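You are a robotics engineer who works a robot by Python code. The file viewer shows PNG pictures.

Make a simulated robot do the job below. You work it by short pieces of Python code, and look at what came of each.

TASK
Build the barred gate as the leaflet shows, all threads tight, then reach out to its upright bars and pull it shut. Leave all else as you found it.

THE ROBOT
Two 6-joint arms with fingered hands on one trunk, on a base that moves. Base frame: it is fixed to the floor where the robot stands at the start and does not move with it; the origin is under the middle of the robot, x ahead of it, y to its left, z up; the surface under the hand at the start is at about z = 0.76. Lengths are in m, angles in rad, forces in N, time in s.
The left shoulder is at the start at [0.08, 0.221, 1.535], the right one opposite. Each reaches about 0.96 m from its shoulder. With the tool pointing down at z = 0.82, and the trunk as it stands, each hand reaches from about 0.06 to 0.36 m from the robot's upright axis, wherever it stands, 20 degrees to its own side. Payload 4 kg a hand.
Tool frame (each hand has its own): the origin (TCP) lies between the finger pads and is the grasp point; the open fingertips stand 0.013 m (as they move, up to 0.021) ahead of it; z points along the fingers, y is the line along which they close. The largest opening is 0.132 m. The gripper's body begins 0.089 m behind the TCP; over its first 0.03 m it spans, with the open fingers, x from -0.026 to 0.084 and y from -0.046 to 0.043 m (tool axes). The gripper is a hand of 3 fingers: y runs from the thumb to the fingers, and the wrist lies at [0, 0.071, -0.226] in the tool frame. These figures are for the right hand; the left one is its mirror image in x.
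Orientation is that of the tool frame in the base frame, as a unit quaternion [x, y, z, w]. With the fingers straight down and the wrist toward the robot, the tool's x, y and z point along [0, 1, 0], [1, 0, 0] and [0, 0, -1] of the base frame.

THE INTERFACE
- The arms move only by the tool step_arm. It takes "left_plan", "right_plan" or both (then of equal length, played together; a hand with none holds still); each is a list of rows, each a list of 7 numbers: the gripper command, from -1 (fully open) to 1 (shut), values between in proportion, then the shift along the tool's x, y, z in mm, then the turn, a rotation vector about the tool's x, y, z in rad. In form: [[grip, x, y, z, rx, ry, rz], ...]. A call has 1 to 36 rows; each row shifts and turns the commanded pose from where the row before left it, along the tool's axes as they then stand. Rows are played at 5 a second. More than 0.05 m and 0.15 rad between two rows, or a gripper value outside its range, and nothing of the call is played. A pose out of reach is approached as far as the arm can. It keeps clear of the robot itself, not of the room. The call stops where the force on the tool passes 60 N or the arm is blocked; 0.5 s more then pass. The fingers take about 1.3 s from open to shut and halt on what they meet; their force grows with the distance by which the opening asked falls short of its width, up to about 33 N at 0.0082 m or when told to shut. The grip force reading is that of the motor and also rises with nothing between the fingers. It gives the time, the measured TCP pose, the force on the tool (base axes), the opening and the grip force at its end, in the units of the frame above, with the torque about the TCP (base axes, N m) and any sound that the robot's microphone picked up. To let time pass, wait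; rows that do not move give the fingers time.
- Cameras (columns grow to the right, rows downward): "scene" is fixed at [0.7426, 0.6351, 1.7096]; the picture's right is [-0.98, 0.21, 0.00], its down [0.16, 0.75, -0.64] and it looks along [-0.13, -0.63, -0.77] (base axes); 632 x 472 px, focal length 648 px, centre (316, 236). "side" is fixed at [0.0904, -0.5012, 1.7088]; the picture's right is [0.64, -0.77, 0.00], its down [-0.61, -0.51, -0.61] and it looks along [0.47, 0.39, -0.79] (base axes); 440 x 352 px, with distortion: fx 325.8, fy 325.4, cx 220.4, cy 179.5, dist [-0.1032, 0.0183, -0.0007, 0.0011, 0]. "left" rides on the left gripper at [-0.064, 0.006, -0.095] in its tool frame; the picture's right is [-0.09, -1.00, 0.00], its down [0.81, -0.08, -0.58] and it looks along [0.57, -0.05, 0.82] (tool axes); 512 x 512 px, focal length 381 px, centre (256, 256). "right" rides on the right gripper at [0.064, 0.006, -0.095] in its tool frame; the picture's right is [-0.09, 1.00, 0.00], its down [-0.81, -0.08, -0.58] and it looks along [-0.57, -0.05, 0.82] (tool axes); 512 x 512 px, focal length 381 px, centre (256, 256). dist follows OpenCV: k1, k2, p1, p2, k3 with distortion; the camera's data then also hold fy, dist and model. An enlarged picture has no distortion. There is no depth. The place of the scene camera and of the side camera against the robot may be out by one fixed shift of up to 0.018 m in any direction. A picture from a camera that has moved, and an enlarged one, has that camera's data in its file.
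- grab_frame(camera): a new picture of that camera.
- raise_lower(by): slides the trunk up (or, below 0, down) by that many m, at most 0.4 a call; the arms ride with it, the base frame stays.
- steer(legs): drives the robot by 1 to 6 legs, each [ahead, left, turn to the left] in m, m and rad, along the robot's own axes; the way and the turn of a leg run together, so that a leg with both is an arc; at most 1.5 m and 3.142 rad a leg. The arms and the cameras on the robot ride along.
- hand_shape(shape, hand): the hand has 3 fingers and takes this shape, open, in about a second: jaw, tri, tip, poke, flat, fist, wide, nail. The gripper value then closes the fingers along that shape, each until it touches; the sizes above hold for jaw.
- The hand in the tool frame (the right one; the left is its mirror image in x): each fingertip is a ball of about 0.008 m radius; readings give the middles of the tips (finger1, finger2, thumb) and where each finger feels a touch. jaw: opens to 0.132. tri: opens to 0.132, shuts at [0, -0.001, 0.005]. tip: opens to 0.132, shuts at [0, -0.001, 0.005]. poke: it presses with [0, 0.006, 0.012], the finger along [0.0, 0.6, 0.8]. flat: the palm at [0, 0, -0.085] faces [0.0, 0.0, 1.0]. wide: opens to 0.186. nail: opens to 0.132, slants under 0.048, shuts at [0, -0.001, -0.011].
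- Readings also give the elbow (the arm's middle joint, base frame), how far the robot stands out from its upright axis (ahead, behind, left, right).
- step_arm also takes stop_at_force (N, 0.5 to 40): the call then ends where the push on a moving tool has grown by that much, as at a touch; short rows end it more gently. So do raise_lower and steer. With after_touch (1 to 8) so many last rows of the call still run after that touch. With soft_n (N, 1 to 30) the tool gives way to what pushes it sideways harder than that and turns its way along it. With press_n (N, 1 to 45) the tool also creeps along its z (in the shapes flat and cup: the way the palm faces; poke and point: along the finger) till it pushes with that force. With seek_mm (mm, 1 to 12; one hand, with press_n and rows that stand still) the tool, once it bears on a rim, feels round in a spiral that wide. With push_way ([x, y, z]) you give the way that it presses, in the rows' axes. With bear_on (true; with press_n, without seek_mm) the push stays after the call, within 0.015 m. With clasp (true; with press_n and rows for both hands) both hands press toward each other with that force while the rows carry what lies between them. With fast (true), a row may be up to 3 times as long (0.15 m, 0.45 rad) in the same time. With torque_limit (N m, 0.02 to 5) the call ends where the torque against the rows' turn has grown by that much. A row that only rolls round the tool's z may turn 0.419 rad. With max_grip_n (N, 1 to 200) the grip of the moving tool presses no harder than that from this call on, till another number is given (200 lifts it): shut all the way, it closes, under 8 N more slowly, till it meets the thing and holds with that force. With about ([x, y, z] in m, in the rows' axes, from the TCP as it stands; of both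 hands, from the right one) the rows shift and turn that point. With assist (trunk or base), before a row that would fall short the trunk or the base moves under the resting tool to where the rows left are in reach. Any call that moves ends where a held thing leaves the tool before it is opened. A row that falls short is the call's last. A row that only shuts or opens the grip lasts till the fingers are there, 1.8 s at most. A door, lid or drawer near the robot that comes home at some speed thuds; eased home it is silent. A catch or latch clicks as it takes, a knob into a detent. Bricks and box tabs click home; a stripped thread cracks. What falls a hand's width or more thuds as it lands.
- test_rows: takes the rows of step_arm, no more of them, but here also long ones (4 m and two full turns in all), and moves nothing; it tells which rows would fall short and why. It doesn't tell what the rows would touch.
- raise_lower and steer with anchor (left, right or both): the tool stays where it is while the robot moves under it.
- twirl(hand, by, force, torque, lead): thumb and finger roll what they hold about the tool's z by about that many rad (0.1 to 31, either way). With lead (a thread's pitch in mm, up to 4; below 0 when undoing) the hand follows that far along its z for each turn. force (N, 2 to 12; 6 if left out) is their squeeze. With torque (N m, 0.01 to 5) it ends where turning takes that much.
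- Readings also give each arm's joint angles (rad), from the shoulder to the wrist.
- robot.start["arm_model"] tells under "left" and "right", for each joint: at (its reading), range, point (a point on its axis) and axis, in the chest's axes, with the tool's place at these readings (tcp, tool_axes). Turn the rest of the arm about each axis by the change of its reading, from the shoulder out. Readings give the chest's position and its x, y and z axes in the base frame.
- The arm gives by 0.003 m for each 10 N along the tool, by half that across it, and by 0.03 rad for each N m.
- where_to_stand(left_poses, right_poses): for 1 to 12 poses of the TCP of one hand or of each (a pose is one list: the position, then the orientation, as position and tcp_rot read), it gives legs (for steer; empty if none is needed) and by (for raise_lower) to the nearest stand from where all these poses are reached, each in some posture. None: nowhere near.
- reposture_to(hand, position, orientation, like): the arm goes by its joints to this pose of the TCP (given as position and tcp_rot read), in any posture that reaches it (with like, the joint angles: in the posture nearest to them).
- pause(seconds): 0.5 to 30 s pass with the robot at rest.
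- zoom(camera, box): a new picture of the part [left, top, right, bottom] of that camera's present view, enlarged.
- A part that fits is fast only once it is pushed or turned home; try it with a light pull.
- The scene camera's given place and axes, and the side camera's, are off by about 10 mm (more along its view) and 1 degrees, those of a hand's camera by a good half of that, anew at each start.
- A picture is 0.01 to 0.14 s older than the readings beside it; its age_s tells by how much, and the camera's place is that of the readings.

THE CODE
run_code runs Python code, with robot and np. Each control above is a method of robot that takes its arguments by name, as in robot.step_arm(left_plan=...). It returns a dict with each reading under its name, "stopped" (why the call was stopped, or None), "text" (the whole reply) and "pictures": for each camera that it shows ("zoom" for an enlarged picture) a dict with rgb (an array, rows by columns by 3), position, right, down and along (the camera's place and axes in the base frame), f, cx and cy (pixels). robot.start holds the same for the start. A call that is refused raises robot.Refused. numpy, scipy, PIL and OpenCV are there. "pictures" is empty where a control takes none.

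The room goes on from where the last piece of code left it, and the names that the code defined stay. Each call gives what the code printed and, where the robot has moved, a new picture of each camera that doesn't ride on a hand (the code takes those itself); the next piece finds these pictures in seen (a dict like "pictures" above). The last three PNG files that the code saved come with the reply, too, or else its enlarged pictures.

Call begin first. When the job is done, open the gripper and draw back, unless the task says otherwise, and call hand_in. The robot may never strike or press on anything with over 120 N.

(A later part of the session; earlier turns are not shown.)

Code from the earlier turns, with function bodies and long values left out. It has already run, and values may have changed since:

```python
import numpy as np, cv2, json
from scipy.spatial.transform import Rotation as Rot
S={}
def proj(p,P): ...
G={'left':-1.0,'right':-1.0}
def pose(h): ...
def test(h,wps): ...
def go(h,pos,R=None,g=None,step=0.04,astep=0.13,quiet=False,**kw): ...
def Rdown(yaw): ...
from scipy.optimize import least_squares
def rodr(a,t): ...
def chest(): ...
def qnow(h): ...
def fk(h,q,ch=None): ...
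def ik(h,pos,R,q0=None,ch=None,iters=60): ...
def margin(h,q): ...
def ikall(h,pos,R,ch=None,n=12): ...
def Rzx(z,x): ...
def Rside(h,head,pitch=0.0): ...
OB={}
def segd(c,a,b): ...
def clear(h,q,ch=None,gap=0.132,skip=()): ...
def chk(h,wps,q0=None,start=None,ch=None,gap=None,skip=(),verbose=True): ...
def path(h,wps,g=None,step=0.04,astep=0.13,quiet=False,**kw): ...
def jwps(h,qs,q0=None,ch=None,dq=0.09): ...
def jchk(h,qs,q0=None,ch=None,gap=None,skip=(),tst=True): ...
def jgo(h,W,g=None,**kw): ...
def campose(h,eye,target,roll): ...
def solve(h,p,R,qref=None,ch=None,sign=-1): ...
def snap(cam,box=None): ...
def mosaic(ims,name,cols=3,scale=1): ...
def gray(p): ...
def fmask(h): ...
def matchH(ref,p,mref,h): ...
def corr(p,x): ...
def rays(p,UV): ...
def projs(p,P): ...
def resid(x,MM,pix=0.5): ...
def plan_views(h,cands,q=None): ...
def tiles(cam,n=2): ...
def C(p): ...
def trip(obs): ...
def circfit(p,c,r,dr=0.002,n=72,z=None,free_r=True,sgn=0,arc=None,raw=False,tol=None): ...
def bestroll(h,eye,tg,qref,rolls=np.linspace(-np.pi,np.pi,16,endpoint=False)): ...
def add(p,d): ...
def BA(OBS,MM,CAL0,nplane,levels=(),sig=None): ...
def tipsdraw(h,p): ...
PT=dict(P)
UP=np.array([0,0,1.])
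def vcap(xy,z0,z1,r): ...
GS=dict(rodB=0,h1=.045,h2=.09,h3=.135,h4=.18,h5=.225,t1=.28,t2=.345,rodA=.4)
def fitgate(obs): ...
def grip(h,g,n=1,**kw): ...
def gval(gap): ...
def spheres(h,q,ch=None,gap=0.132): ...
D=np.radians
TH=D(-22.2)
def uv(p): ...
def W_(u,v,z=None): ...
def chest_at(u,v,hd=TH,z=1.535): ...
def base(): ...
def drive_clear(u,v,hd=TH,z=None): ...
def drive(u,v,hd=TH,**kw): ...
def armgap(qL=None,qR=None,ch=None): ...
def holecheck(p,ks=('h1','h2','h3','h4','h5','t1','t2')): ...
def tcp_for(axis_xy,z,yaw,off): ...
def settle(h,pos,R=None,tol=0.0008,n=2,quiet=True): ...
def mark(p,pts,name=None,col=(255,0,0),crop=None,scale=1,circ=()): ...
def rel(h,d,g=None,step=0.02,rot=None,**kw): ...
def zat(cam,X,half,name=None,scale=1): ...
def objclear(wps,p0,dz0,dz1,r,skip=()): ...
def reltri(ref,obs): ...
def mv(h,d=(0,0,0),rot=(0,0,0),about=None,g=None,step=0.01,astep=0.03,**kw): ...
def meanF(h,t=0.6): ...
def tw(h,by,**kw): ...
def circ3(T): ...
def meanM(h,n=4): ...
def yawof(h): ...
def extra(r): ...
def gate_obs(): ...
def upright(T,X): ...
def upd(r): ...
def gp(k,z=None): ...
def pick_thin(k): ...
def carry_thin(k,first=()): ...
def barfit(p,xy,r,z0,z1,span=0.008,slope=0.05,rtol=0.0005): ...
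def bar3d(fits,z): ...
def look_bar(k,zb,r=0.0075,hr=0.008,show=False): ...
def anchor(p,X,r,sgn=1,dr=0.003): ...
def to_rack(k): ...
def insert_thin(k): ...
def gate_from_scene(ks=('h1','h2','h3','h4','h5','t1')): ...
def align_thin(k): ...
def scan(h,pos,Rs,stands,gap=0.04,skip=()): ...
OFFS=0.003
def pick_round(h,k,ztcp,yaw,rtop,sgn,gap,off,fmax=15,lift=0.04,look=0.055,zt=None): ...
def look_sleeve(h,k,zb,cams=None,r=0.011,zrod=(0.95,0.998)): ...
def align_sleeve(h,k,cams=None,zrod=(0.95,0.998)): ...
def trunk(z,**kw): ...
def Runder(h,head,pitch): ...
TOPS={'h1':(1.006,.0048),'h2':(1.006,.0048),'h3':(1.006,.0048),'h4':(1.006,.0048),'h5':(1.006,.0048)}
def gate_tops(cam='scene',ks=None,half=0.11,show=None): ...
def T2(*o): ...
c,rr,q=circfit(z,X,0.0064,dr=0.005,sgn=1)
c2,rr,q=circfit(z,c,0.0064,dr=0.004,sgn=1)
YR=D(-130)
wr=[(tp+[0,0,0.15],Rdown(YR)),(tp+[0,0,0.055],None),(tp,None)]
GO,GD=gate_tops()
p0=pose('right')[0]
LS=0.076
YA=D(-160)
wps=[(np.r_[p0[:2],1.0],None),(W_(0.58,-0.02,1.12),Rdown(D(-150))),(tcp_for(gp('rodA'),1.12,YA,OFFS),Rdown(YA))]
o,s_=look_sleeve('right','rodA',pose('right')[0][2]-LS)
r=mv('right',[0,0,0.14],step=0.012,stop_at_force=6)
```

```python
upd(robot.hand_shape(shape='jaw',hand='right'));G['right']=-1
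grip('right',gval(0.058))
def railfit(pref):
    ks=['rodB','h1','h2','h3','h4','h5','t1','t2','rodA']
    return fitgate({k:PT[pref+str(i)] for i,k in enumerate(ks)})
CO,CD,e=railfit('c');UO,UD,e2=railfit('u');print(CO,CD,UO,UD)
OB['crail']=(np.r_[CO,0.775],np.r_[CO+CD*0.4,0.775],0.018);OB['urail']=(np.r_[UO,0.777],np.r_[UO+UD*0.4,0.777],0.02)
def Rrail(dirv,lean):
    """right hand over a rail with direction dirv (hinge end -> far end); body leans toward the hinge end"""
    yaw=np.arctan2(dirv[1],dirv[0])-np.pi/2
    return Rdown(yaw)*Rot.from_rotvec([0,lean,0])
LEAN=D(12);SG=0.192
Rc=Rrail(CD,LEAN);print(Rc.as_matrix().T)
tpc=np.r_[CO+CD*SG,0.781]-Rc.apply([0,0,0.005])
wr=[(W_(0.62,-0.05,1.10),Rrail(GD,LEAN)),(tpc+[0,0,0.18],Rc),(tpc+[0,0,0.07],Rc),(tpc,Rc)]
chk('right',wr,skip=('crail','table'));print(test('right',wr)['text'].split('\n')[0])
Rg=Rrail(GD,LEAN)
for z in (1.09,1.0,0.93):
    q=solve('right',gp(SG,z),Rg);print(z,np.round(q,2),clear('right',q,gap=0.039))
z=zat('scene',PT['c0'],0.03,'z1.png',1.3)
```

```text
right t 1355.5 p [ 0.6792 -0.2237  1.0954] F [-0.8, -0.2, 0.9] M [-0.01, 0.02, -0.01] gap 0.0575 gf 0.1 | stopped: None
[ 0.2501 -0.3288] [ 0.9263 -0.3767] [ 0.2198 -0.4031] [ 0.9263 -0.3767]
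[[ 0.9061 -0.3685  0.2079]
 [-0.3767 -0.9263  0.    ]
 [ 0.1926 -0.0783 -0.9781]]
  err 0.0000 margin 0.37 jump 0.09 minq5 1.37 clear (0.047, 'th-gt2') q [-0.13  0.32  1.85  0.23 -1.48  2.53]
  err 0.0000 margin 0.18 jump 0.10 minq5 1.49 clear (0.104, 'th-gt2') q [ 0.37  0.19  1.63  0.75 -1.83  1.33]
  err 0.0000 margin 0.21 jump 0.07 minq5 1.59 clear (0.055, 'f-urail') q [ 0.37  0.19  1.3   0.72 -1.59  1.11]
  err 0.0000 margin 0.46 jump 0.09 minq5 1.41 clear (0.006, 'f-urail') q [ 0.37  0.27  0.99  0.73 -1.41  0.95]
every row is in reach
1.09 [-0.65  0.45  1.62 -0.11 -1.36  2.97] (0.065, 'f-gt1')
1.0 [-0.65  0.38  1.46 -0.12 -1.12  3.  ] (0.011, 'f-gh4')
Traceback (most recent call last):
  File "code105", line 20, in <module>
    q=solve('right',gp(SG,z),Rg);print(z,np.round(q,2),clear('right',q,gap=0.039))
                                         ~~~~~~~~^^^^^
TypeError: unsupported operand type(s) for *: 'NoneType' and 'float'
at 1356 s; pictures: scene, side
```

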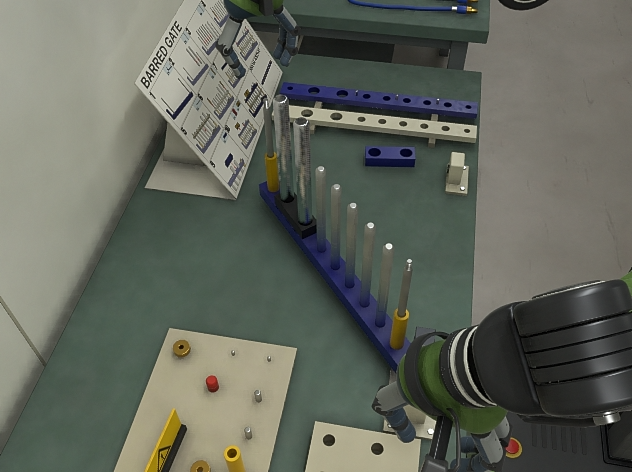

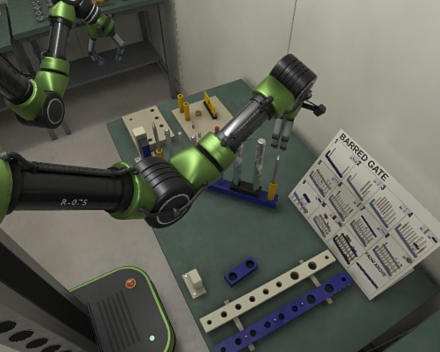

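```python
for st in ((0,0.2,TH,1.5),(0.03,0.25,TH,1.5),(0.05,0.3,TH,1.5),(0.05,0.25,TH,1.54)):
    ch0=chest_at(*st);print(st)
    for nm,pos,R_ in (('pick',tpc,Rc),('pick+.12',tpc+[0,0,.12],Rc),('g1.09',gp(SG,1.09),Rg),('g.93',gp(SG,0.93),Rg)):
        q,e=ik('right',pos,R_,np.array([0,0.3,1.3,0.4,-1.3,1.0 if 'pick' in nm else 2.6]),ch0);print('  ',nm,round(e,4),np.round(q,2),clear('right',q,ch0,0.039,('table','crail')))
z=zat('scene',PT['c0'],0.03,'z1.png',1.3)
```

```text
(0, 0.2, np.float64(-0.38746309394274114), 1.5)
   pick 0.0001 [ 0.55  0.44  0.72  0.68 -1.46  0.75] (0.012, 'f-urail')
   pick+.12 0.0 [ 0.55  0.31  1.29  0.7  -1.8   1.03] (0.104, 'f-urail')
   g1.09 0.0 [-0.48  0.32  1.83  0.01 -1.42  2.81] (0.065, 'f-gt1')
   g.93 0.0 [-0.48  0.21  1.49  0.01 -0.98  2.81] (-0.002, 'hand-gh4')
(0.03, 0.25, np.float64(-0.38746309394274114), 1.5)
   pick 0.0 [ 0.67  0.46  0.69  0.64 -1.52  0.66] (0.012, 'f-urail')
   pick+.12 0.0 [ 0.67  0.32  1.27  0.68 -1.87  0.94] (0.104, 'f-urail')
   g1.09 0.0 [-0.4   0.2   1.99  0.06 -1.48  2.75] (0.065, 'f-gt1')
   g.93 0.0 [-0.4   0.08  1.66  0.07 -1.02  2.73] (-0.002, 'hand-gh4')
(0.05, 0.3, np.float64(-0.38746309394274114), 1.5)
   pick 0.0 [ 0.77  0.57  0.5   0.61 -1.5   0.54] (0.012, 'f-urail')
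   pick+.12 0.0001 [ 0.77  0.37  1.19  0.65 -1.91  0.84] (0.104, 'f-urail')
   g1.09 0.0 [-0.3   0.12  2.11  0.12 -1.51  2.68] (0.065, 'f-gt1')
   g.93 0.0 [-0.3  -0.01  1.77  0.14 -1.05  2.61] (-0.002, 'hand-gh4')
(0.05, 0.25, np.float64(-0.38746309394274114), 1.54)
   pick 0.0001 [ 0.7   0.56  0.37  0.65 -1.35  0.51] (0.012, 'f-urail')
   pick+.12 0.0 [ 0.7   0.29  1.2   0.66 -1.8   0.85] (0.104, 'f-urail')
   g1.09 0.0 [-0.42  0.11  1.98  0.04 -1.37  2.77] (0.065, 'f-gt1')
   g.93 0.0 [-0.42  0.03  1.6   0.05 -0.91  2.74] (-0.002, 'hand-gh4')
at 1356 s; pictures: z1.png
```

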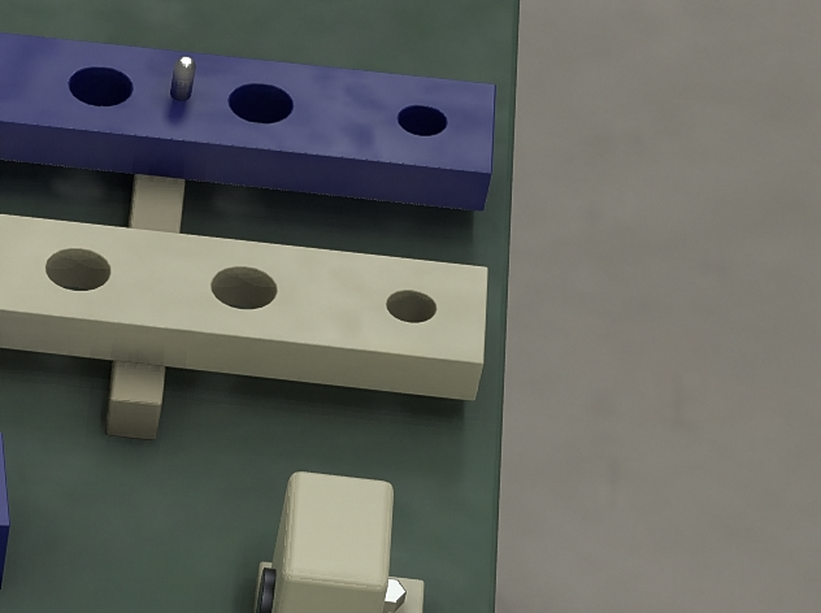

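```python
wr=[(W_(0.66,-0.05,1.11),None),(W_(0.50,-0.2,1.10),Rdown(D(-165)))]
chk('right',wr);path('right',wr,step=0.03,astep=0.1)
qLp=np.array([1.35,0.05,2.1,0.5,-1.5,2.0]);print(uv(fk('left',qLp,chest_at(0.03,0.25,TH,1.5))[0]))
W,Q=jchk('left',[qLp],tst=False);jgo('left',W)
print(drive_clear(0.03,0.25));drive(0.03,0.25)
wr=[(tpc+[0,0,0.2],Rrail(CD,LEAN)*Rot.from_rotvec([0,0,0.4])),(tpc+[0,0,0.08],Rc),(tpc,Rc)]
o=chk('right',wr,skip=('crail','table'));print(test('right',wr)['text'].split('\n')[0])
```

```text
err 0.0000 margin 0.37 jump 0.06 minq5 1.38 clear (0.053, 'th-gt2') q [-0.04  0.51  1.6   0.43 -1.55  2.57]
  err 0.0000 margin 0.23 jump 0.06 minq5 1.57 clear (0.112, 'th-rodA') q [ 0.33  0.15  2.11  0.57 -1.78  2.43]
right t 1358.4 p [ 0.387  -0.3751  1.102 ] F [-0.5, -0.6, 0.7] M [-0.02, 0.03, 0.0] gap 0.0575 gf 0.0 | stopped: None
   err mm [-0.3671 -1.0055  2.    ] ang 0.0059
[0.2474 0.9238]
rows 7 clear (0.236, 'elbow-post', 0) min|q5| 1.5 end [0.4888 0.6366 1.0765]
left t 1360.3 p [0.4865 0.6338 1.0734] F [0.0, 0.2, 0.6] M [-0.05, 0.0, -0.04] gap 0.0367 gf 0.1 | stopped: None
   err mm [-2.2896 -2.7656 -3.1341] ang 0.0105
(0.146, 'th-gt2', 'right')
base [ 0.1227  0.219  -0.383 ] [0.0309 0.2491] stopped None
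  err 0.0000 margin 0.19 jump 0.10 minq5 1.76 clear (0.15, 'th-gt2') q [ 0.69  0.26  1.58  0.83 -1.82  1.43]
  err 0.0000 margin 0.19 jump 0.10 minq5 1.76 clear (0.064, 'f-urail') q [ 0.67  0.34  1.12  0.66 -1.76  0.86]
  err 0.0001 margin 0.30 jump 0.15 minq5 1.50 clear (0.006, 'f-urail') q [ 0.67  0.46  0.68  0.65 -1.5   0.66]
every row is in reach
at 1363 s; pictures: scene, side
```

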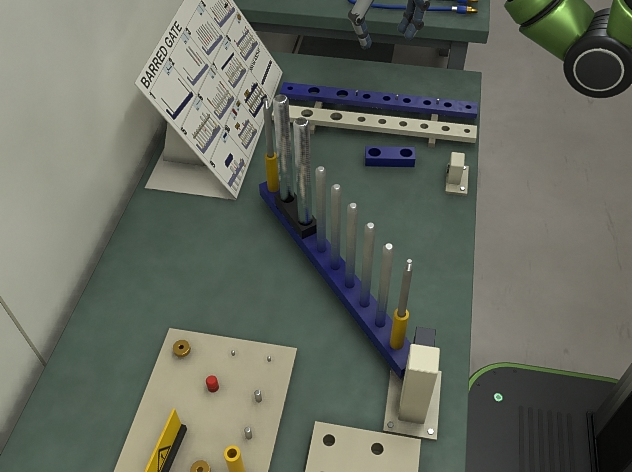

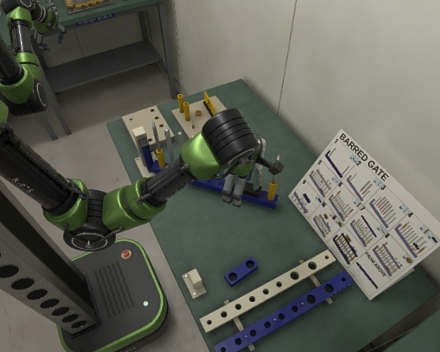

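```python
GO,GD=gate_tops();gate_obs()
path('right',wr[:2],g=gval(0.054),step=0.025,astep=0.08);settle('right',tpc+[0,0,0.06],Rc);upd(robot.pause(seconds=0.5))
p=tiles('right',2);seenc={}
KS=['rodB','h1','h2','h3','h4','h5','t1','t2','rodA'];HR=dict(zip(KS,[.0064]+[.0086]*5+[.0131]*2+[.0064]))
for i,k in enumerate(KS):
    X=PT['c%d'%i];u_=proj(C(p),X)
    if 20<u_[0]<1000 and 20<u_[1]<1000:
        c,rr,q=circfit(p,X,HR[k],dr=0.003,sgn=1);print(k,np.round((c-X)*1000,1),round(rr*2000,1),round(q,2))
        if q>0.8:seenc[k]=c
mark(p,[PT['c%d'%i] for i in range(9)],'r.png');
```

```text
gate [0.5429 0.1513] -70.1875493829276 n 5 res [ 0.1  0.2 -0.   0.2 -0.1 -0.1 -0.2 -0.2  0.2  0. ]
right t 1365.7 p [ 0.4252 -0.4012  0.8647] F [-0.3, 0.1, -0.5] M [0.03, 0.04, -0.02] gap 0.0532 gf 0.1 | stopped: None
   err mm [-1.8267 -0.4549 -1.1907] ang 0.0028
settled err [-0.3  0.5  0.7] [-0.0023 -0.0024 -0.0004]
rodB [-1.5 -0.2  0. ] 13.2 1.0
h1 [-1.6 -0.2  0. ] 17.7 1.0
h2 [-1.5 -0.3  0. ] 17.7 1.0
h3 [-1.4 -0.3  0. ] 17.7 1.0
h4 [-1.4 -0.3  0. ] 17.7 0.94
h5 [-0.2 -0.8  0. ] 16.1 1.0
at 1368 s; pictures: scene, side, r.png
```

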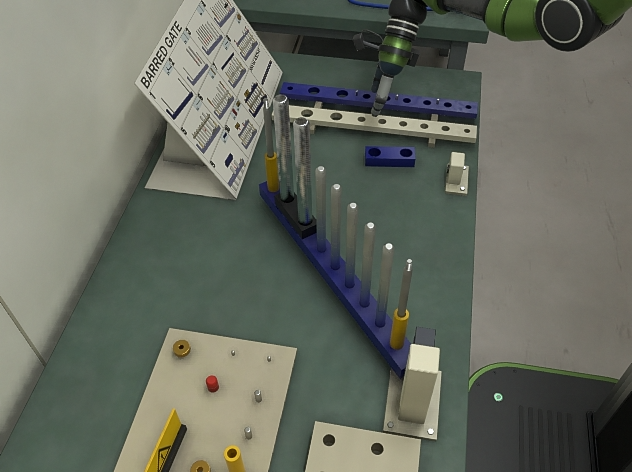

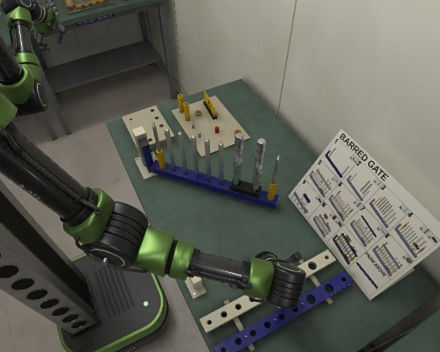

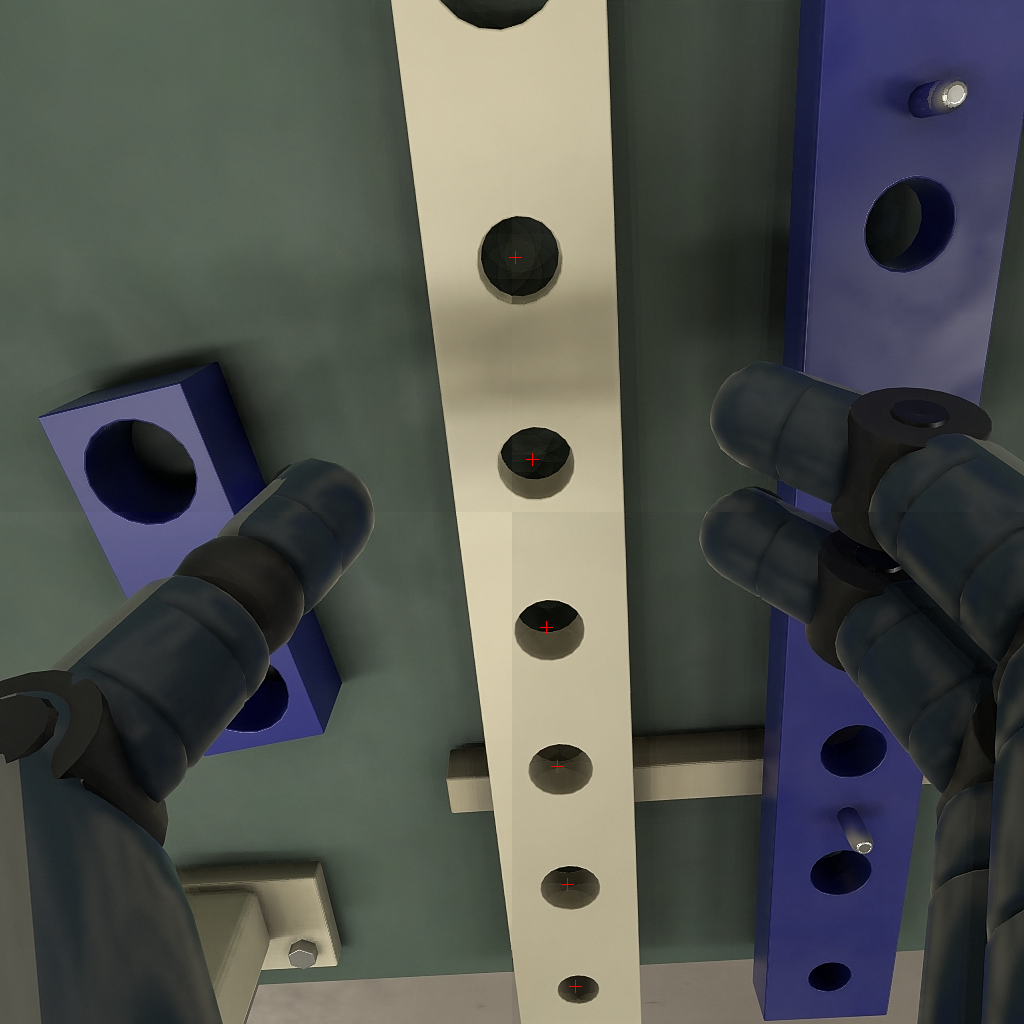

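```python
tp=tpc+np.array([-0.0005,-0.0008,0.0])
r=go('right',tp,Rc,step=0.006,stop_at_force=4);settle('right',tp,Rc)
grip('right',1,n=5,max_grip_n=200);pp,R=pose('right');print([pp+R.apply(t) for t in S['right_touch']])
upd(robot.pause(seconds=0.5));pa=tiles('right',2)
OB.pop('crail')
mv('right',[0,0,0.03],step=0.004);print(meanM('right'))
pb=tiles('right',2)
upd(robot.pause(seconds=5));pc_=tiles('right',2)
mosaic([pa,pb,pc_],'m.png',3,0.45)
def holepix(p,guess):
    out=[]
    for X,r_ in guess:
        c,rr,q=circfit(p,X,r_,dr=0.003,sgn=1);out.append(np.r_[proj(C(p),c),q])
    return np.array(out)
print(holepix(pa,[(PT['c%d'%i],HR[KS[i]]) for i in range(5)]))
for p in(pb,pc_):print(holepix(p,[(PT['c%d'%i]+[0,0,0.03],HR[KS[i]]) for i in range(5)]))
```

```text
right t 1370.8 p [ 0.4265 -0.4019  0.7853] F [0.0, 0.1, 0.2] M [0.0, 0.0, 0.01] gap 0.0532 gf 0.1 | stopped: None
   err mm [-0.0267 -0.3549 -0.5907] ang 0.0076
settled err [-0.2 -0.3 -0.4] [ 0.0004  0.0011 -0.0003]
right t 1373.5 p [ 0.4265 -0.402   0.785 ] F [-0.4, 0.6, 0.1] M [0.01, 0.04, -0.01] gap 0.0353 gf 33.5 | stopped: None
[array([ 0.4303, -0.4247,  0.7829]), array([ 0.4082, -0.4169,  0.7786]), array([ 0.4347, -0.3835,  0.782 ])]
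right t 1376.0 p [ 0.4265 -0.4037  0.8167] F [0.0, 0.2, -5.0] M [0.02, 0.03, -0.03] gap 0.0352 gf 32.4 | stopped: None
(array([ 0.0025,  0.0075, -0.0075]), array([ 0.12  ,  0.0125, -5.3825]))
[[ 597.0333 1218.1465    0.4583]
 [ 576.323  1111.5442    0.3472]
 [ 578.3456  983.5306    1.    ]
 [ 564.0131  815.7176    1.    ]
 [ 545.237   599.3882    0.9583]]
[[ 583.8186 1217.8482    0.4306]
 [ 573.1946 1108.5064    0.4306]
 [ 578.4962  983.2764    0.9444]
 [ 564.09    815.2154    1.    ]
 [ 545.2149  598.786     0.9444]]
[[ 577.6404 1212.9099    0.4306]
 [ 567.362  1104.8395    0.4306]
 [ 573.2511  977.7876    0.9444]
 [ 559.1471  812.6407    1.    ]
 [ 540.341   598.8076    0.9028]]
at 1383 s; pictures: scene, side, m.png
```

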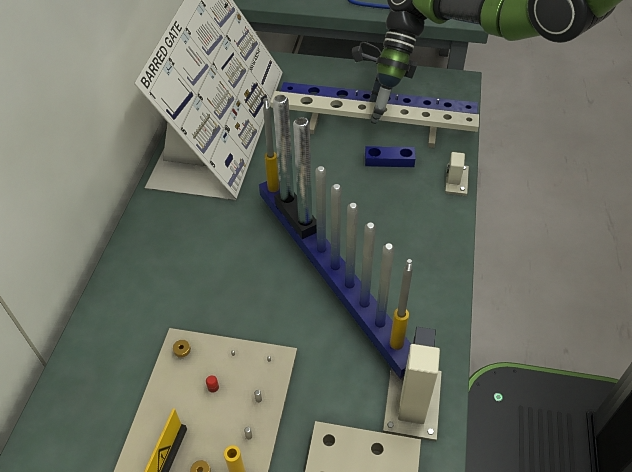

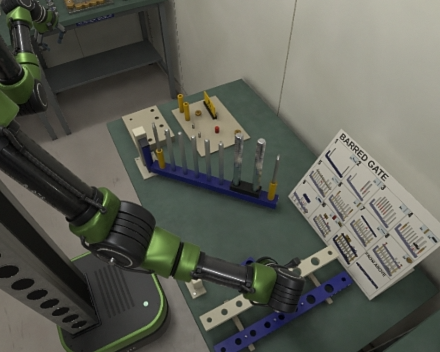

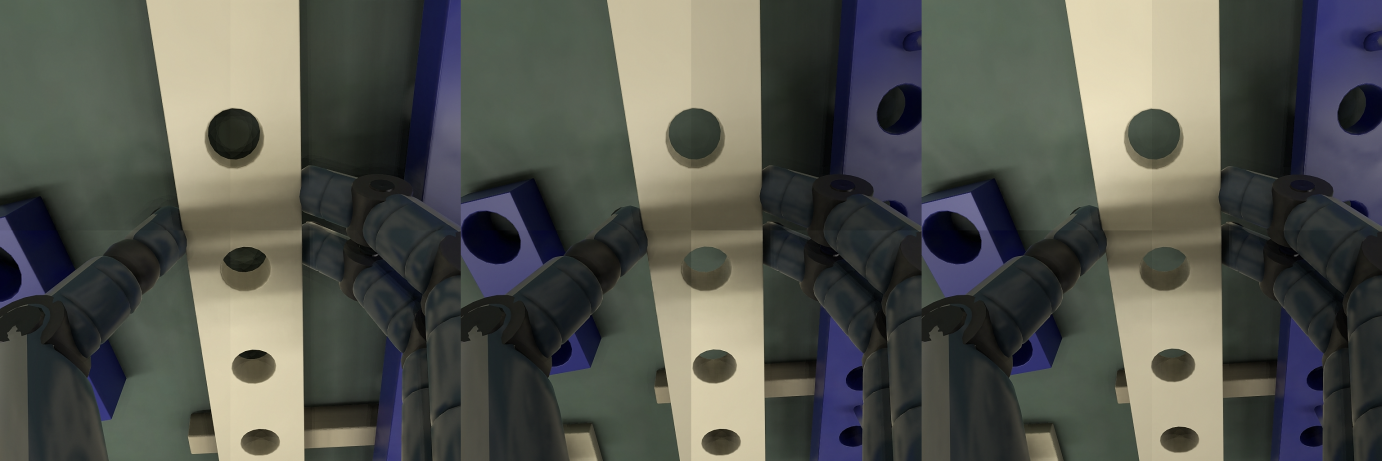

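```python
for i in range(3):
    upd(robot.pause(seconds=4));p=tiles('right',2)
    print(S['t'],holepix(p,[(PT['c%d'%i]+[0,0,0.03],HR[KS[i]]) for i in range(2,5)])[:,:2].ravel(),S['right_touch'],S['right_finger_gap'],S['right_moment'])
```

```text
1387.0 [573.2254 977.9626 559.1118 812.7205 540.2208 598.8534] [[0.0113, 0.0196, 0.0044], [-0.0131, 0.0193, 0.0049], [0.0008, -0.0209, 0.0037]] 0.0352 [-0.03, 0.0, 0.0]
1391.0 [573.2287 977.972  559.1152 812.7135 540.2155 598.8139] [[0.0111, 0.0188, 0.0039], [-0.0119, 0.0186, 0.0056], [-0.0001, -0.0216, 0.0039]] 0.0352 [-0.01, 0.04, -0.02]
1395.0 [564.7834 974.2875 551.3363 810.6488 533.674  598.5558] [[0.0121, 0.0178, 0.0037], [-0.0122, 0.0184, 0.0042], [-0.0003, -0.0206, 0.0044]] 0.0344 [0.0, 0.02, -0.01]
at 1395 s; pictures: scene, side, 1140_zoom.png, 1141_zoom.png, 1142_zoom.png
```

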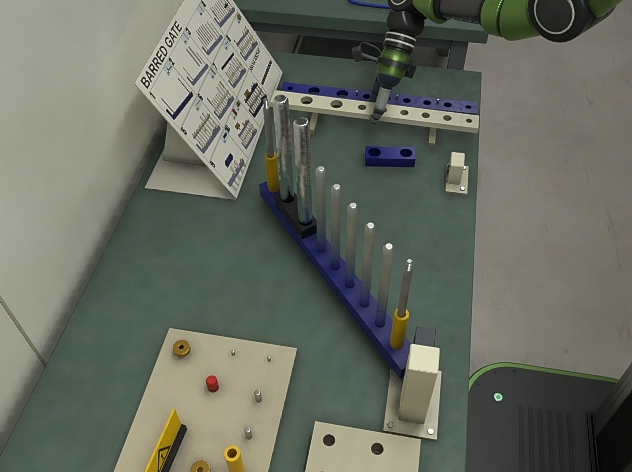

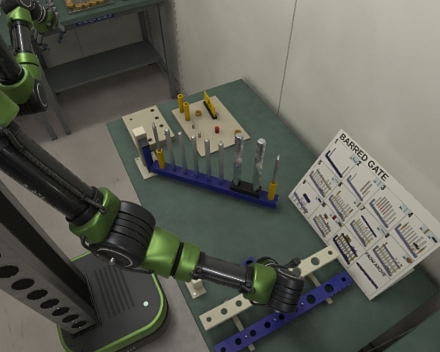

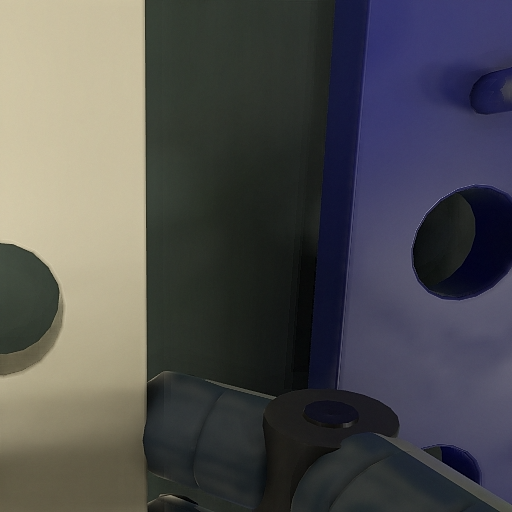

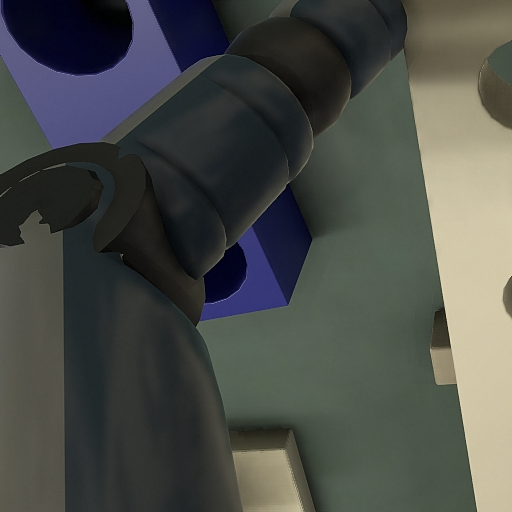

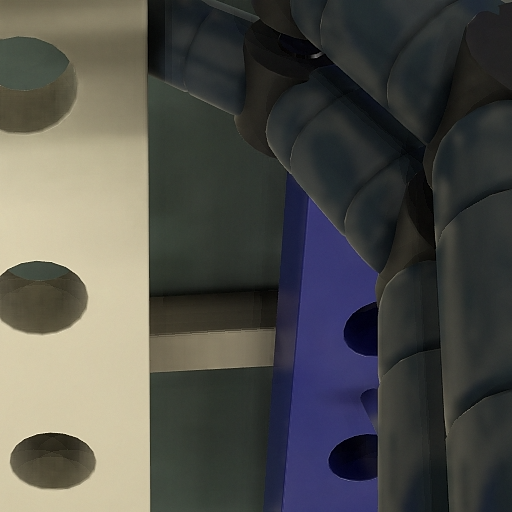

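```python
Rg=Rrail(GD,LEAN)
pp,R=pose('right')
tg_=gp(SG,1.06+0.022+0.007)-Rg.apply([0,0,0.005])
mid=Rot.from_rotvec([0,0,D(-25)])*Rc
wr=[(pp+[0,0,0.06],Rc),(pp+[0,0,0.18],mid),(np.r_[pp[:2],1.10],Rg),(tg_+[0,0,0.006],Rg),(tg_,Rg)]
o=chk('right',wr,skip=('table',));print(test('right',wr)['text'].split('\n')[0])
assert max(x[0] for x in o)<0.001
path('right',wr,step=0.02,astep=0.05);upd(robot.pause(seconds=0.5))
def railviews(zt):
    return dict(sA=zat('scene',gp(0.33,zt-0.02),0.075),sB=zat('scene',gp(0.04,zt-0.03),0.075),dA=zat('side',gp(0.33,zt-0.02),0.09),dB=zat('side',gp(0.04,zt-0.03),0.09))
ZT=tg_[2]-0.005+0.007
VV=railviews(ZT)
mosaic([VV['sA'],VV['sB'],cv2.resize(VV['dA']['rgb'],None,fx=1.34,fy=1.34),cv2.resize(VV['dB']['rgb'],None,fx=1.34,fy=1.34)],'m.png',2)
```

```text
err 0.0000 margin 0.22 jump 0.07 minq5 1.67 clear (0.042, 'f-urail') q [ 0.67  0.34  1.16  0.66 -1.79  0.88]
  err 0.0000 margin 0.20 jump 0.10 minq5 1.79 clear (0.095, 'f-urail') q [ 0.66  0.24  1.65  0.74 -1.79  1.48]
  err 0.0000 margin 0.22 jump 0.09 minq5 1.77 clear (0.209, 'f-urail') q [ 0.62  0.27  1.94  0.65 -1.77  1.99]
  err 0.0000 margin 0.24 jump 0.05 minq5 1.50 clear (0.04, 'th-gt1') q [-0.41  0.22  2.    0.05 -1.5   2.76]
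  err 0.0000 margin 0.24 jump 0.02 minq5 1.48 clear (0.067, 'f-gt1') q [-0.41  0.21  1.99  0.05 -1.48  2.76]
every row is in reach
right t 1405.2 p [ 0.6073 -0.0288  1.0943] F [-0.6, -0.7, -5.3] M [0.0, 0.02, -0.02] gap 0.035 gf 33.0 | stopped: None
   err mm [-0.3202 -0.398   0.4093] ang 0.003
at 1406 s; pictures: scene, side, m.png
```

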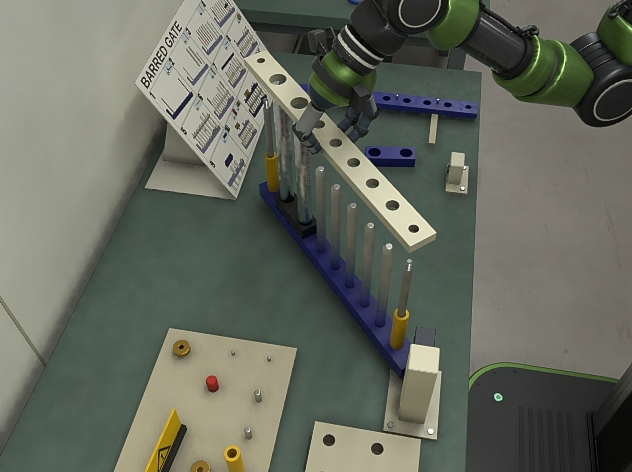

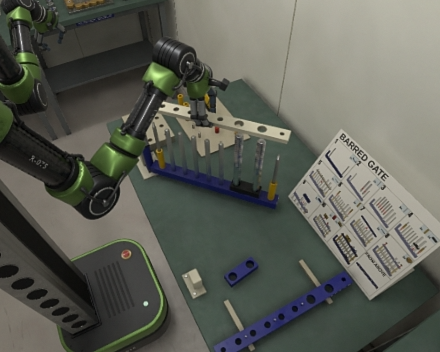

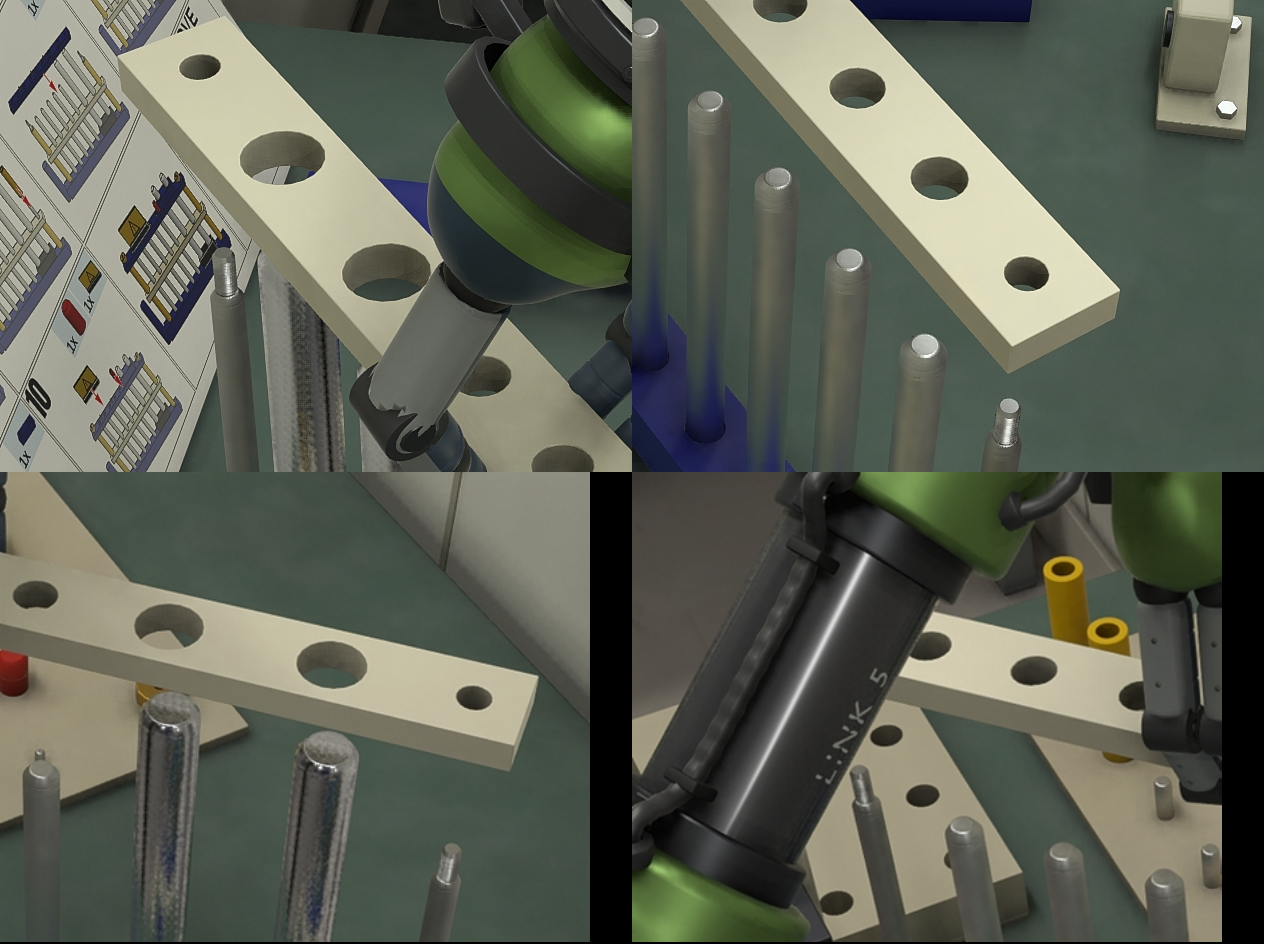

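```python
def railpt(x,k):
    s=GS[k]-0.2;return np.array([x[0]+s*np.cos(x[3]),x[1]+s*np.sin(x[3]),x[2]+s*x[4]])
def fitline(obs,x0):
    f=lambda x:np.concatenate([(proj(C(p),railpt(x,k))-[u_,v_])*np.linalg.norm(railpt(x,k)-p['position'])/p['f']*1000 for p,k,u_,v_ in obs])
    s=least_squares(f,x0,loss='soft_l1',f_scale=0.5,x_scale=0.001);return s.x,np.sqrt(np.mean(s.fun**2))
def railpose(VV,x0,HR,rounds=2,dr=0.004):
    x=x0
    for it in range(rounds):
        obs=[]
        for p in VV.values():
            Hh,Ww=p['rgb'].shape[:2]
            for k in KS:
                X=railpt(x,k);u_=proj(C(p),X)
                if not(15<u_[0]<Ww-15 and 15<u_[1]<Hh-15):continue
                c,rr,q=circfit(p,X,HR[k],dr=dr if it==0 else 0.002,sgn=1,n=48)
                if q>0.7 and abs(rr-HR[k])<0.0007:obs.append((p,k,*proj(C(p),c)))
        x,rms=fitline(obs,x)
    print('rail fit n',[(p['cam'][:2],k) for p,k,_,_ in obs],'rms mm %.2f'%rms);return x
def railerr(x,ref=None):
    n2=np.array([-GD[1],GD[0]])
    for k in('rodB','h3','t1','t2','rodA'):
        d=railpt(x,k)-gp(k);print('  %s along %.1f across %.1f z %.4f'%(k,d[:2]@GD*1000,d[:2]@n2*1000,railpt(x,k)[2]))
    print('  heading diff %.4f slope %.4f'%(x[3]-np.arctan2(GD[1],GD[0]),x[4]))
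HR=dict(zip(KS,[.0065]+[.0087]*5+[.0132]*2+[.0065]))
obs=[(VV['sA'],'rodA',200,67),(VV['sA'],'t2',282,158),(VV['sA'],'t1',386,272),(VV['sB'],'rodB',394,273),(VV['sB'],'h1',307,178),(VV['sB'],'h2',225,88),
(VV['dA'],'h5',35/1.34,123/1.34),(VV['dA'],'t1',169/1.34,154/1.34),(VV['dA'],'t2',332/1.34,193/1.34),(VV['dA'],'rodA',474/1.34,226/1.34),(VV['dB'],'h2',402/1.34,198/1.34)]
x,rms=fitline(obs,np.r_[gp(0.2,ZT),np.arctan2(GD[1],GD[0]),0]);print(rms)
x=railpose(VV,x,HR);railerr(x)
TOPA={'rodB':(1.022,.003),'rodA':(1.022,.003),'t1':(1.06,.0096),'t2':(1.06,.0096),**TOPS}
def topcheck(VV,ks):
    for k in ks:
        o=[]
        for p in VV.values():
            X=gp(k,TOPA[k][0]);u_=proj(C(p),X);Hh,Ww=p['rgb'].shape[:2]
            if not(10<u_[0]<Ww-10 and 10<u_[1]<Hh-10):continue
            c,rr,q=circfit(p,X,TOPA[k][1],dr=0.002,sgn=-1,n=48)
            if q>0.55: o.append((p['cam'][:2],np.round([(c-X)[:2]@GD*1000,(c-X)[:2]@[-GD[1],GD[0]]*1000],1).tolist(),round(q,2)))
        print('  top',k,o)
topcheck(VV,KS)
```

```text
0.2140884570184498
rail fit n [('sc', 'h5'), ('sc', 't1'), ('sc', 't2'), ('sc', 'rodA'), ('sc', 'rodB'), ('sc', 'h1'), ('sc', 'h2'), ('si', 'h5'), ('si', 't1'), ('si', 't2'), ('si', 'rodA'), ('si', 'h1'), ('si', 'h2')] rms mm 0.21
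  rodB along -3.1 across 4.9 z 1.0935
  h3 along -3.1 across 4.5 z 1.0960
  t1 along -3.1 across 4.1 z 1.0987
  t2 along -3.1 across 3.9 z 1.0999
  rodA along -3.1 across 3.7 z 1.1009
  heading diff -0.0030 slope 0.0186
  top rodB [('sc', [-0.1, 0.4], np.float64(1.0)), ('si', [0.5, -0.8], np.float64(0.88))]
  top h1 [('sc', [0.0, 0.1], np.float64(0.79)), ('si', [0.3, -0.8], np.float64(0.88))]
  top h2 [('sc', [-0.0, -0.0], np.float64(0.83)), ('si', [0.3, 0.1], np.float64(0.79))]
  top h3 [('sc', [0.2, -0.2], np.float64(0.81)), ('si', [0.5, -1.1], np.float64(0.71))]
  top h4 [('sc', [0.3, -0.3], np.float64(0.79))]
  top h5 [('sc', [0.4, -0.4], np.float64(0.75)), ('si', [0.6, -0.8], np.float64(0.85))]
  top t1 [('si', [0.8, -0.7], np.float64(0.58))]
  top t2 [('si', [1.2, -0.6], np.float64(0.73))]
  top rodA [('si', [1.1, -0.1], np.float64(0.85))]
at 1406 s; pictures: none, as the robot has not moved
```

```python
BIAS=np.array([0.0005,-0.0004])
def railfix(h,x,ztop,rot=True):
    n3=np.r_[-GD[1],GD[0],0];d3=np.r_[GD,0]
    tgt=gp(0.2,ztop)+BIAS[0]*d3+BIAS[1]*n3
    dh=np.arctan2(GD[1],GD[0])-x[3]
    rv=(x[4]*n3+dh*UP) if rot else np.zeros(3)
    mv(h,tgt-x[:3],rv,about=x[:3],step=0.005,astep=0.01);upd(robot.pause(seconds=0.5))
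    return np.r_[tgt,np.arctan2(GD[1],GD[0]),0] if rot else np.r_[tgt,x[3],x[4]]
x=railfix('right',x,1.08);VV=railviews(1.08);x=railpose(VV,x,HR);railerr(x)
mosaic([VV['sA'],VV['sB'],cv2.resize(VV['dA']['rgb'],None,fx=1.34,fy=1.34),cv2.resize(VV['dB']['rgb'],None,fx=1.34,fy=1.34)],'m.png',2,0.8)
```

```text
right t 1407.0 p [ 0.6057 -0.0319  1.0761] F [0.2, 0.0, -5.9] M [0.0, 0.02, -0.01] gap 0.0351 gf 32.8 | stopped: None
rail fit n [('sc', 'h5'), ('sc', 't1'), ('sc', 't2'), ('sc', 'rodA'), ('sc', 'rodB'), ('sc', 'h1'), ('sc', 'h2'), ('si', 'h5'), ('si', 't1'), ('si', 't2'), ('si', 'rodA'), ('si', 'h2'), ('si', 'h3')] rms mm 0.23
  rodB along 0.6 across -0.1 z 1.0797
  h3 along 0.6 across -0.4 z 1.0795
  t1 along 0.6 across -0.7 z 1.0792
  t2 along 0.6 across -0.9 z 1.0791
  rodA along 0.6 across -1.0 z 1.0790
  heading diff -0.0023 slope -0.0018
at 1408 s; pictures: scene, side, m.png
```

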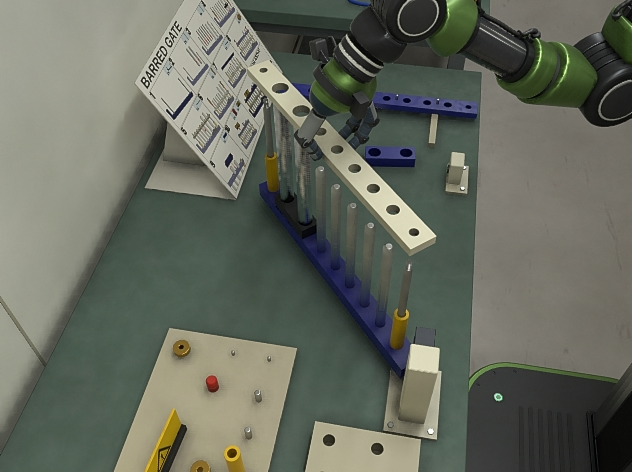

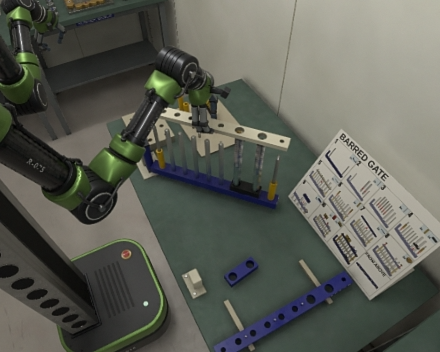

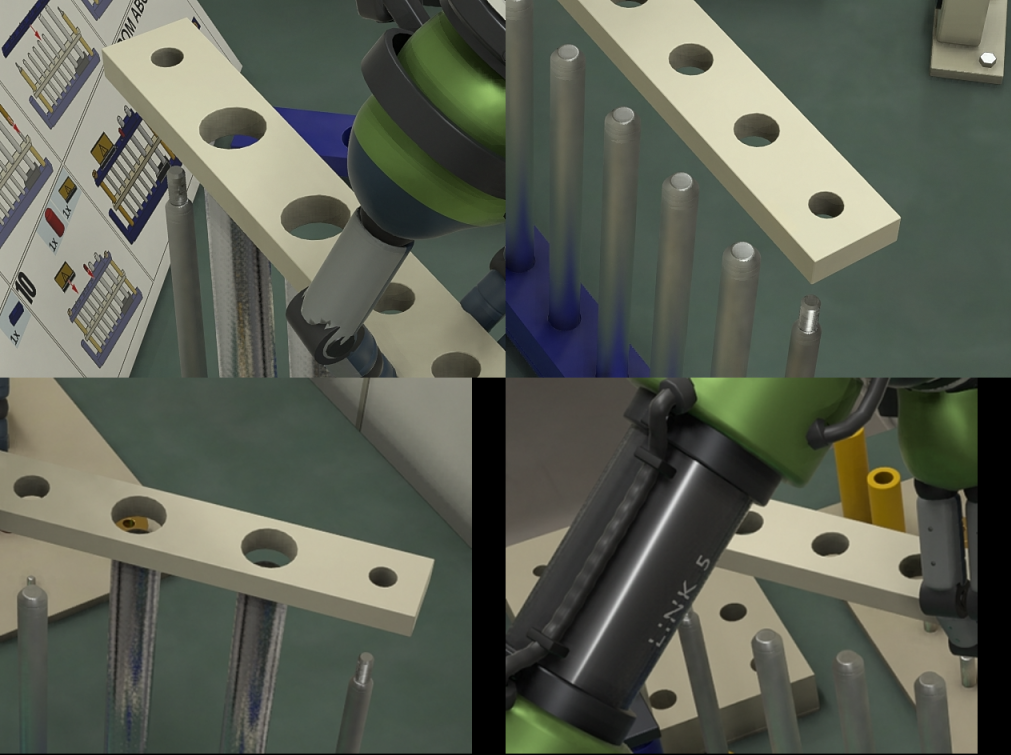

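```python
def lower(h,dz,x,step=0.002,f=3):
    z0=pose(h)[0][2];r=mv(h,[0,0,dz],step=step,stop_at_force=f);upd(robot.pause(seconds=0.5));print('  F',S[h+'_mean force'],'M',S[h+'_moment'])
    x=x.copy();x[2]+=pose(h)[0][2]-z0;return x,r
def showrail(VV): mosaic([VV['sA'],VV['sB'],cv2.resize(VV['dA']['rgb'],None,fx=1.34,fy=1.34),cv2.resize(VV['dB']['rgb'],None,fx=1.34,fy=1.34)],'m.png',2,0.8)
x,r=lower('right',-0.038,x)
VV=railviews(x[2]);x=railpose(VV,x,HR);railerr(x);topcheck(VV,['rodB','h1','h2','t1','t2','rodA']);showrail(VV)
```

```text
right t 1411.8 p [ 0.6054 -0.0325  1.0384] F [-1.9, 2.8, -5.1] M [-0.01, -0.01, -0.02] gap 0.0351 gf 33.0 | stopped: None
  F [-0.71, 1.33, -5.01] M [-0.03, -0.01, 0.01]
rail fit n [('sc', 'h5'), ('sc', 't2'), ('sc', 'rodA'), ('sc', 'rodB'), ('sc', 'h1'), ('sc', 'h2'), ('si', 'h5'), ('si', 't1'), ('si', 'rodA'), ('si', 'h2')] rms mm 0.21
  rodB along 1.1 across 0.1 z 1.0374
  h3 along 1.1 across -0.1 z 1.0397
  t1 along 1.1 across -0.3 z 1.0422
  t2 along 1.1 across -0.4 z 1.0434
  rodA along 1.1 across -0.5 z 1.0443
  heading diff -0.0015 slope 0.0174
  top rodB [('sc', [0.3, 0.0], np.float64(0.62)), ('si', [2.0, -0.8], np.float64(0.58))]
  top h1 []
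  top h2 [('si', [0.6, -1.1], np.float64(0.62))]
  top t1 [('sc', [0.8, -0.1], np.float64(0.58)), ('si', [0.7, -0.2], np.float64(0.83))]
  top t2 [('sc', [0.9, -0.4], np.float64(0.65)), ('si', [0.9, -0.3], np.float64(0.85))]
  top rodA [('si', [-0.5, 1.1], np.float64(0.75))]
at 1412 s; pictures: scene, side, m.png
```

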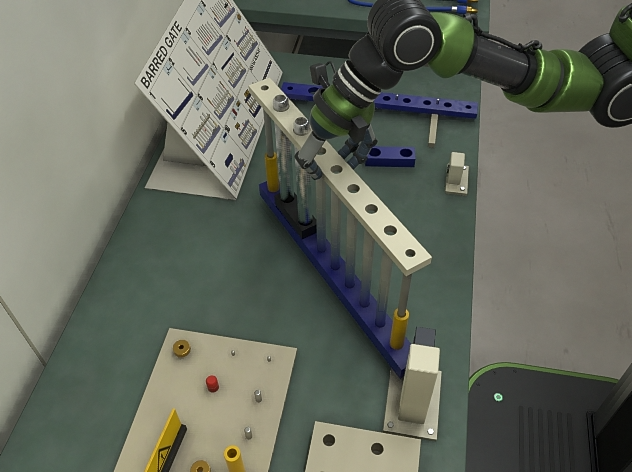

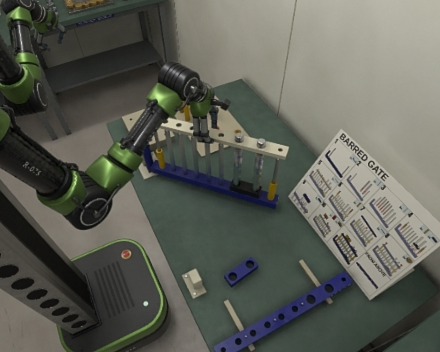

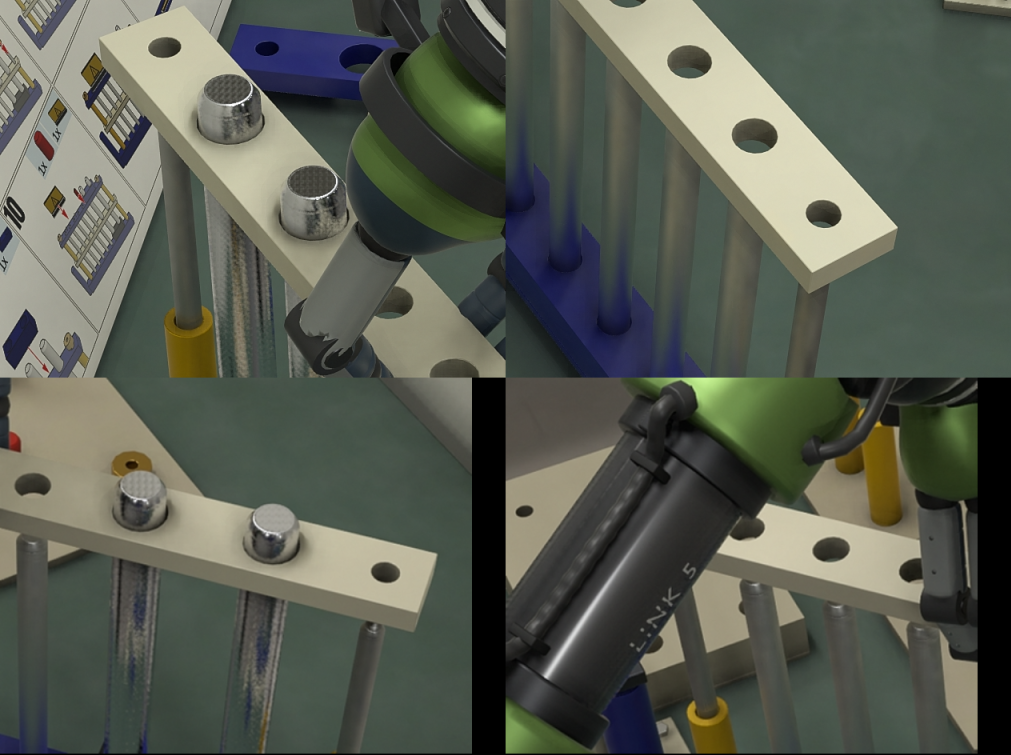

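```python
BIAS=np.array([0.0003,-0.0002])
x=railfix('right',x,x[2]);print(S['right_mean force'])
x,r=lower('right',-0.016,x)
VV=railviews(x[2]);x=railpose(VV,x,HR);railerr(x);showrail(VV)
```

```text
right t 1413.0 p [ 0.6061 -0.0315  1.0389] F [-0.3, -0.2, -5.9] M [0.03, 0.03, 0.0] gap 0.0351 gf 33.3 | stopped: None
[0.26, 0.42, -5.28]
right t 1415.5 p [ 0.6053 -0.0325  1.023 ] F [0.8, -0.3, -5.7] M [0.02, 0.02, 0.03] gap 0.0351 gf 32.5 | stopped: None
  F [0.29, 0.35, -5.17] M [0.0, 0.0, 0.07]
rail fit n [('sc', 'h5'), ('sc', 't2'), ('sc', 'rodA'), ('sc', 'rodB'), ('sc', 'h1'), ('sc', 'h2'), ('si', 'h5'), ('si', 't1'), ('si', 'rodA'), ('si', 'h2')] rms mm 0.20
  rodB along 0.5 across -2.0 z 1.0271
  h3 along 0.5 across -1.4 z 1.0250
  t1 along 0.5 across -0.8 z 1.0227
  t2 along 0.5 across -0.5 z 1.0217
  rodA along 0.5 across -0.3 z 1.0209
  heading diff 0.0044 slope -0.0156
at 1416 s; pictures: scene, side, m.png
```

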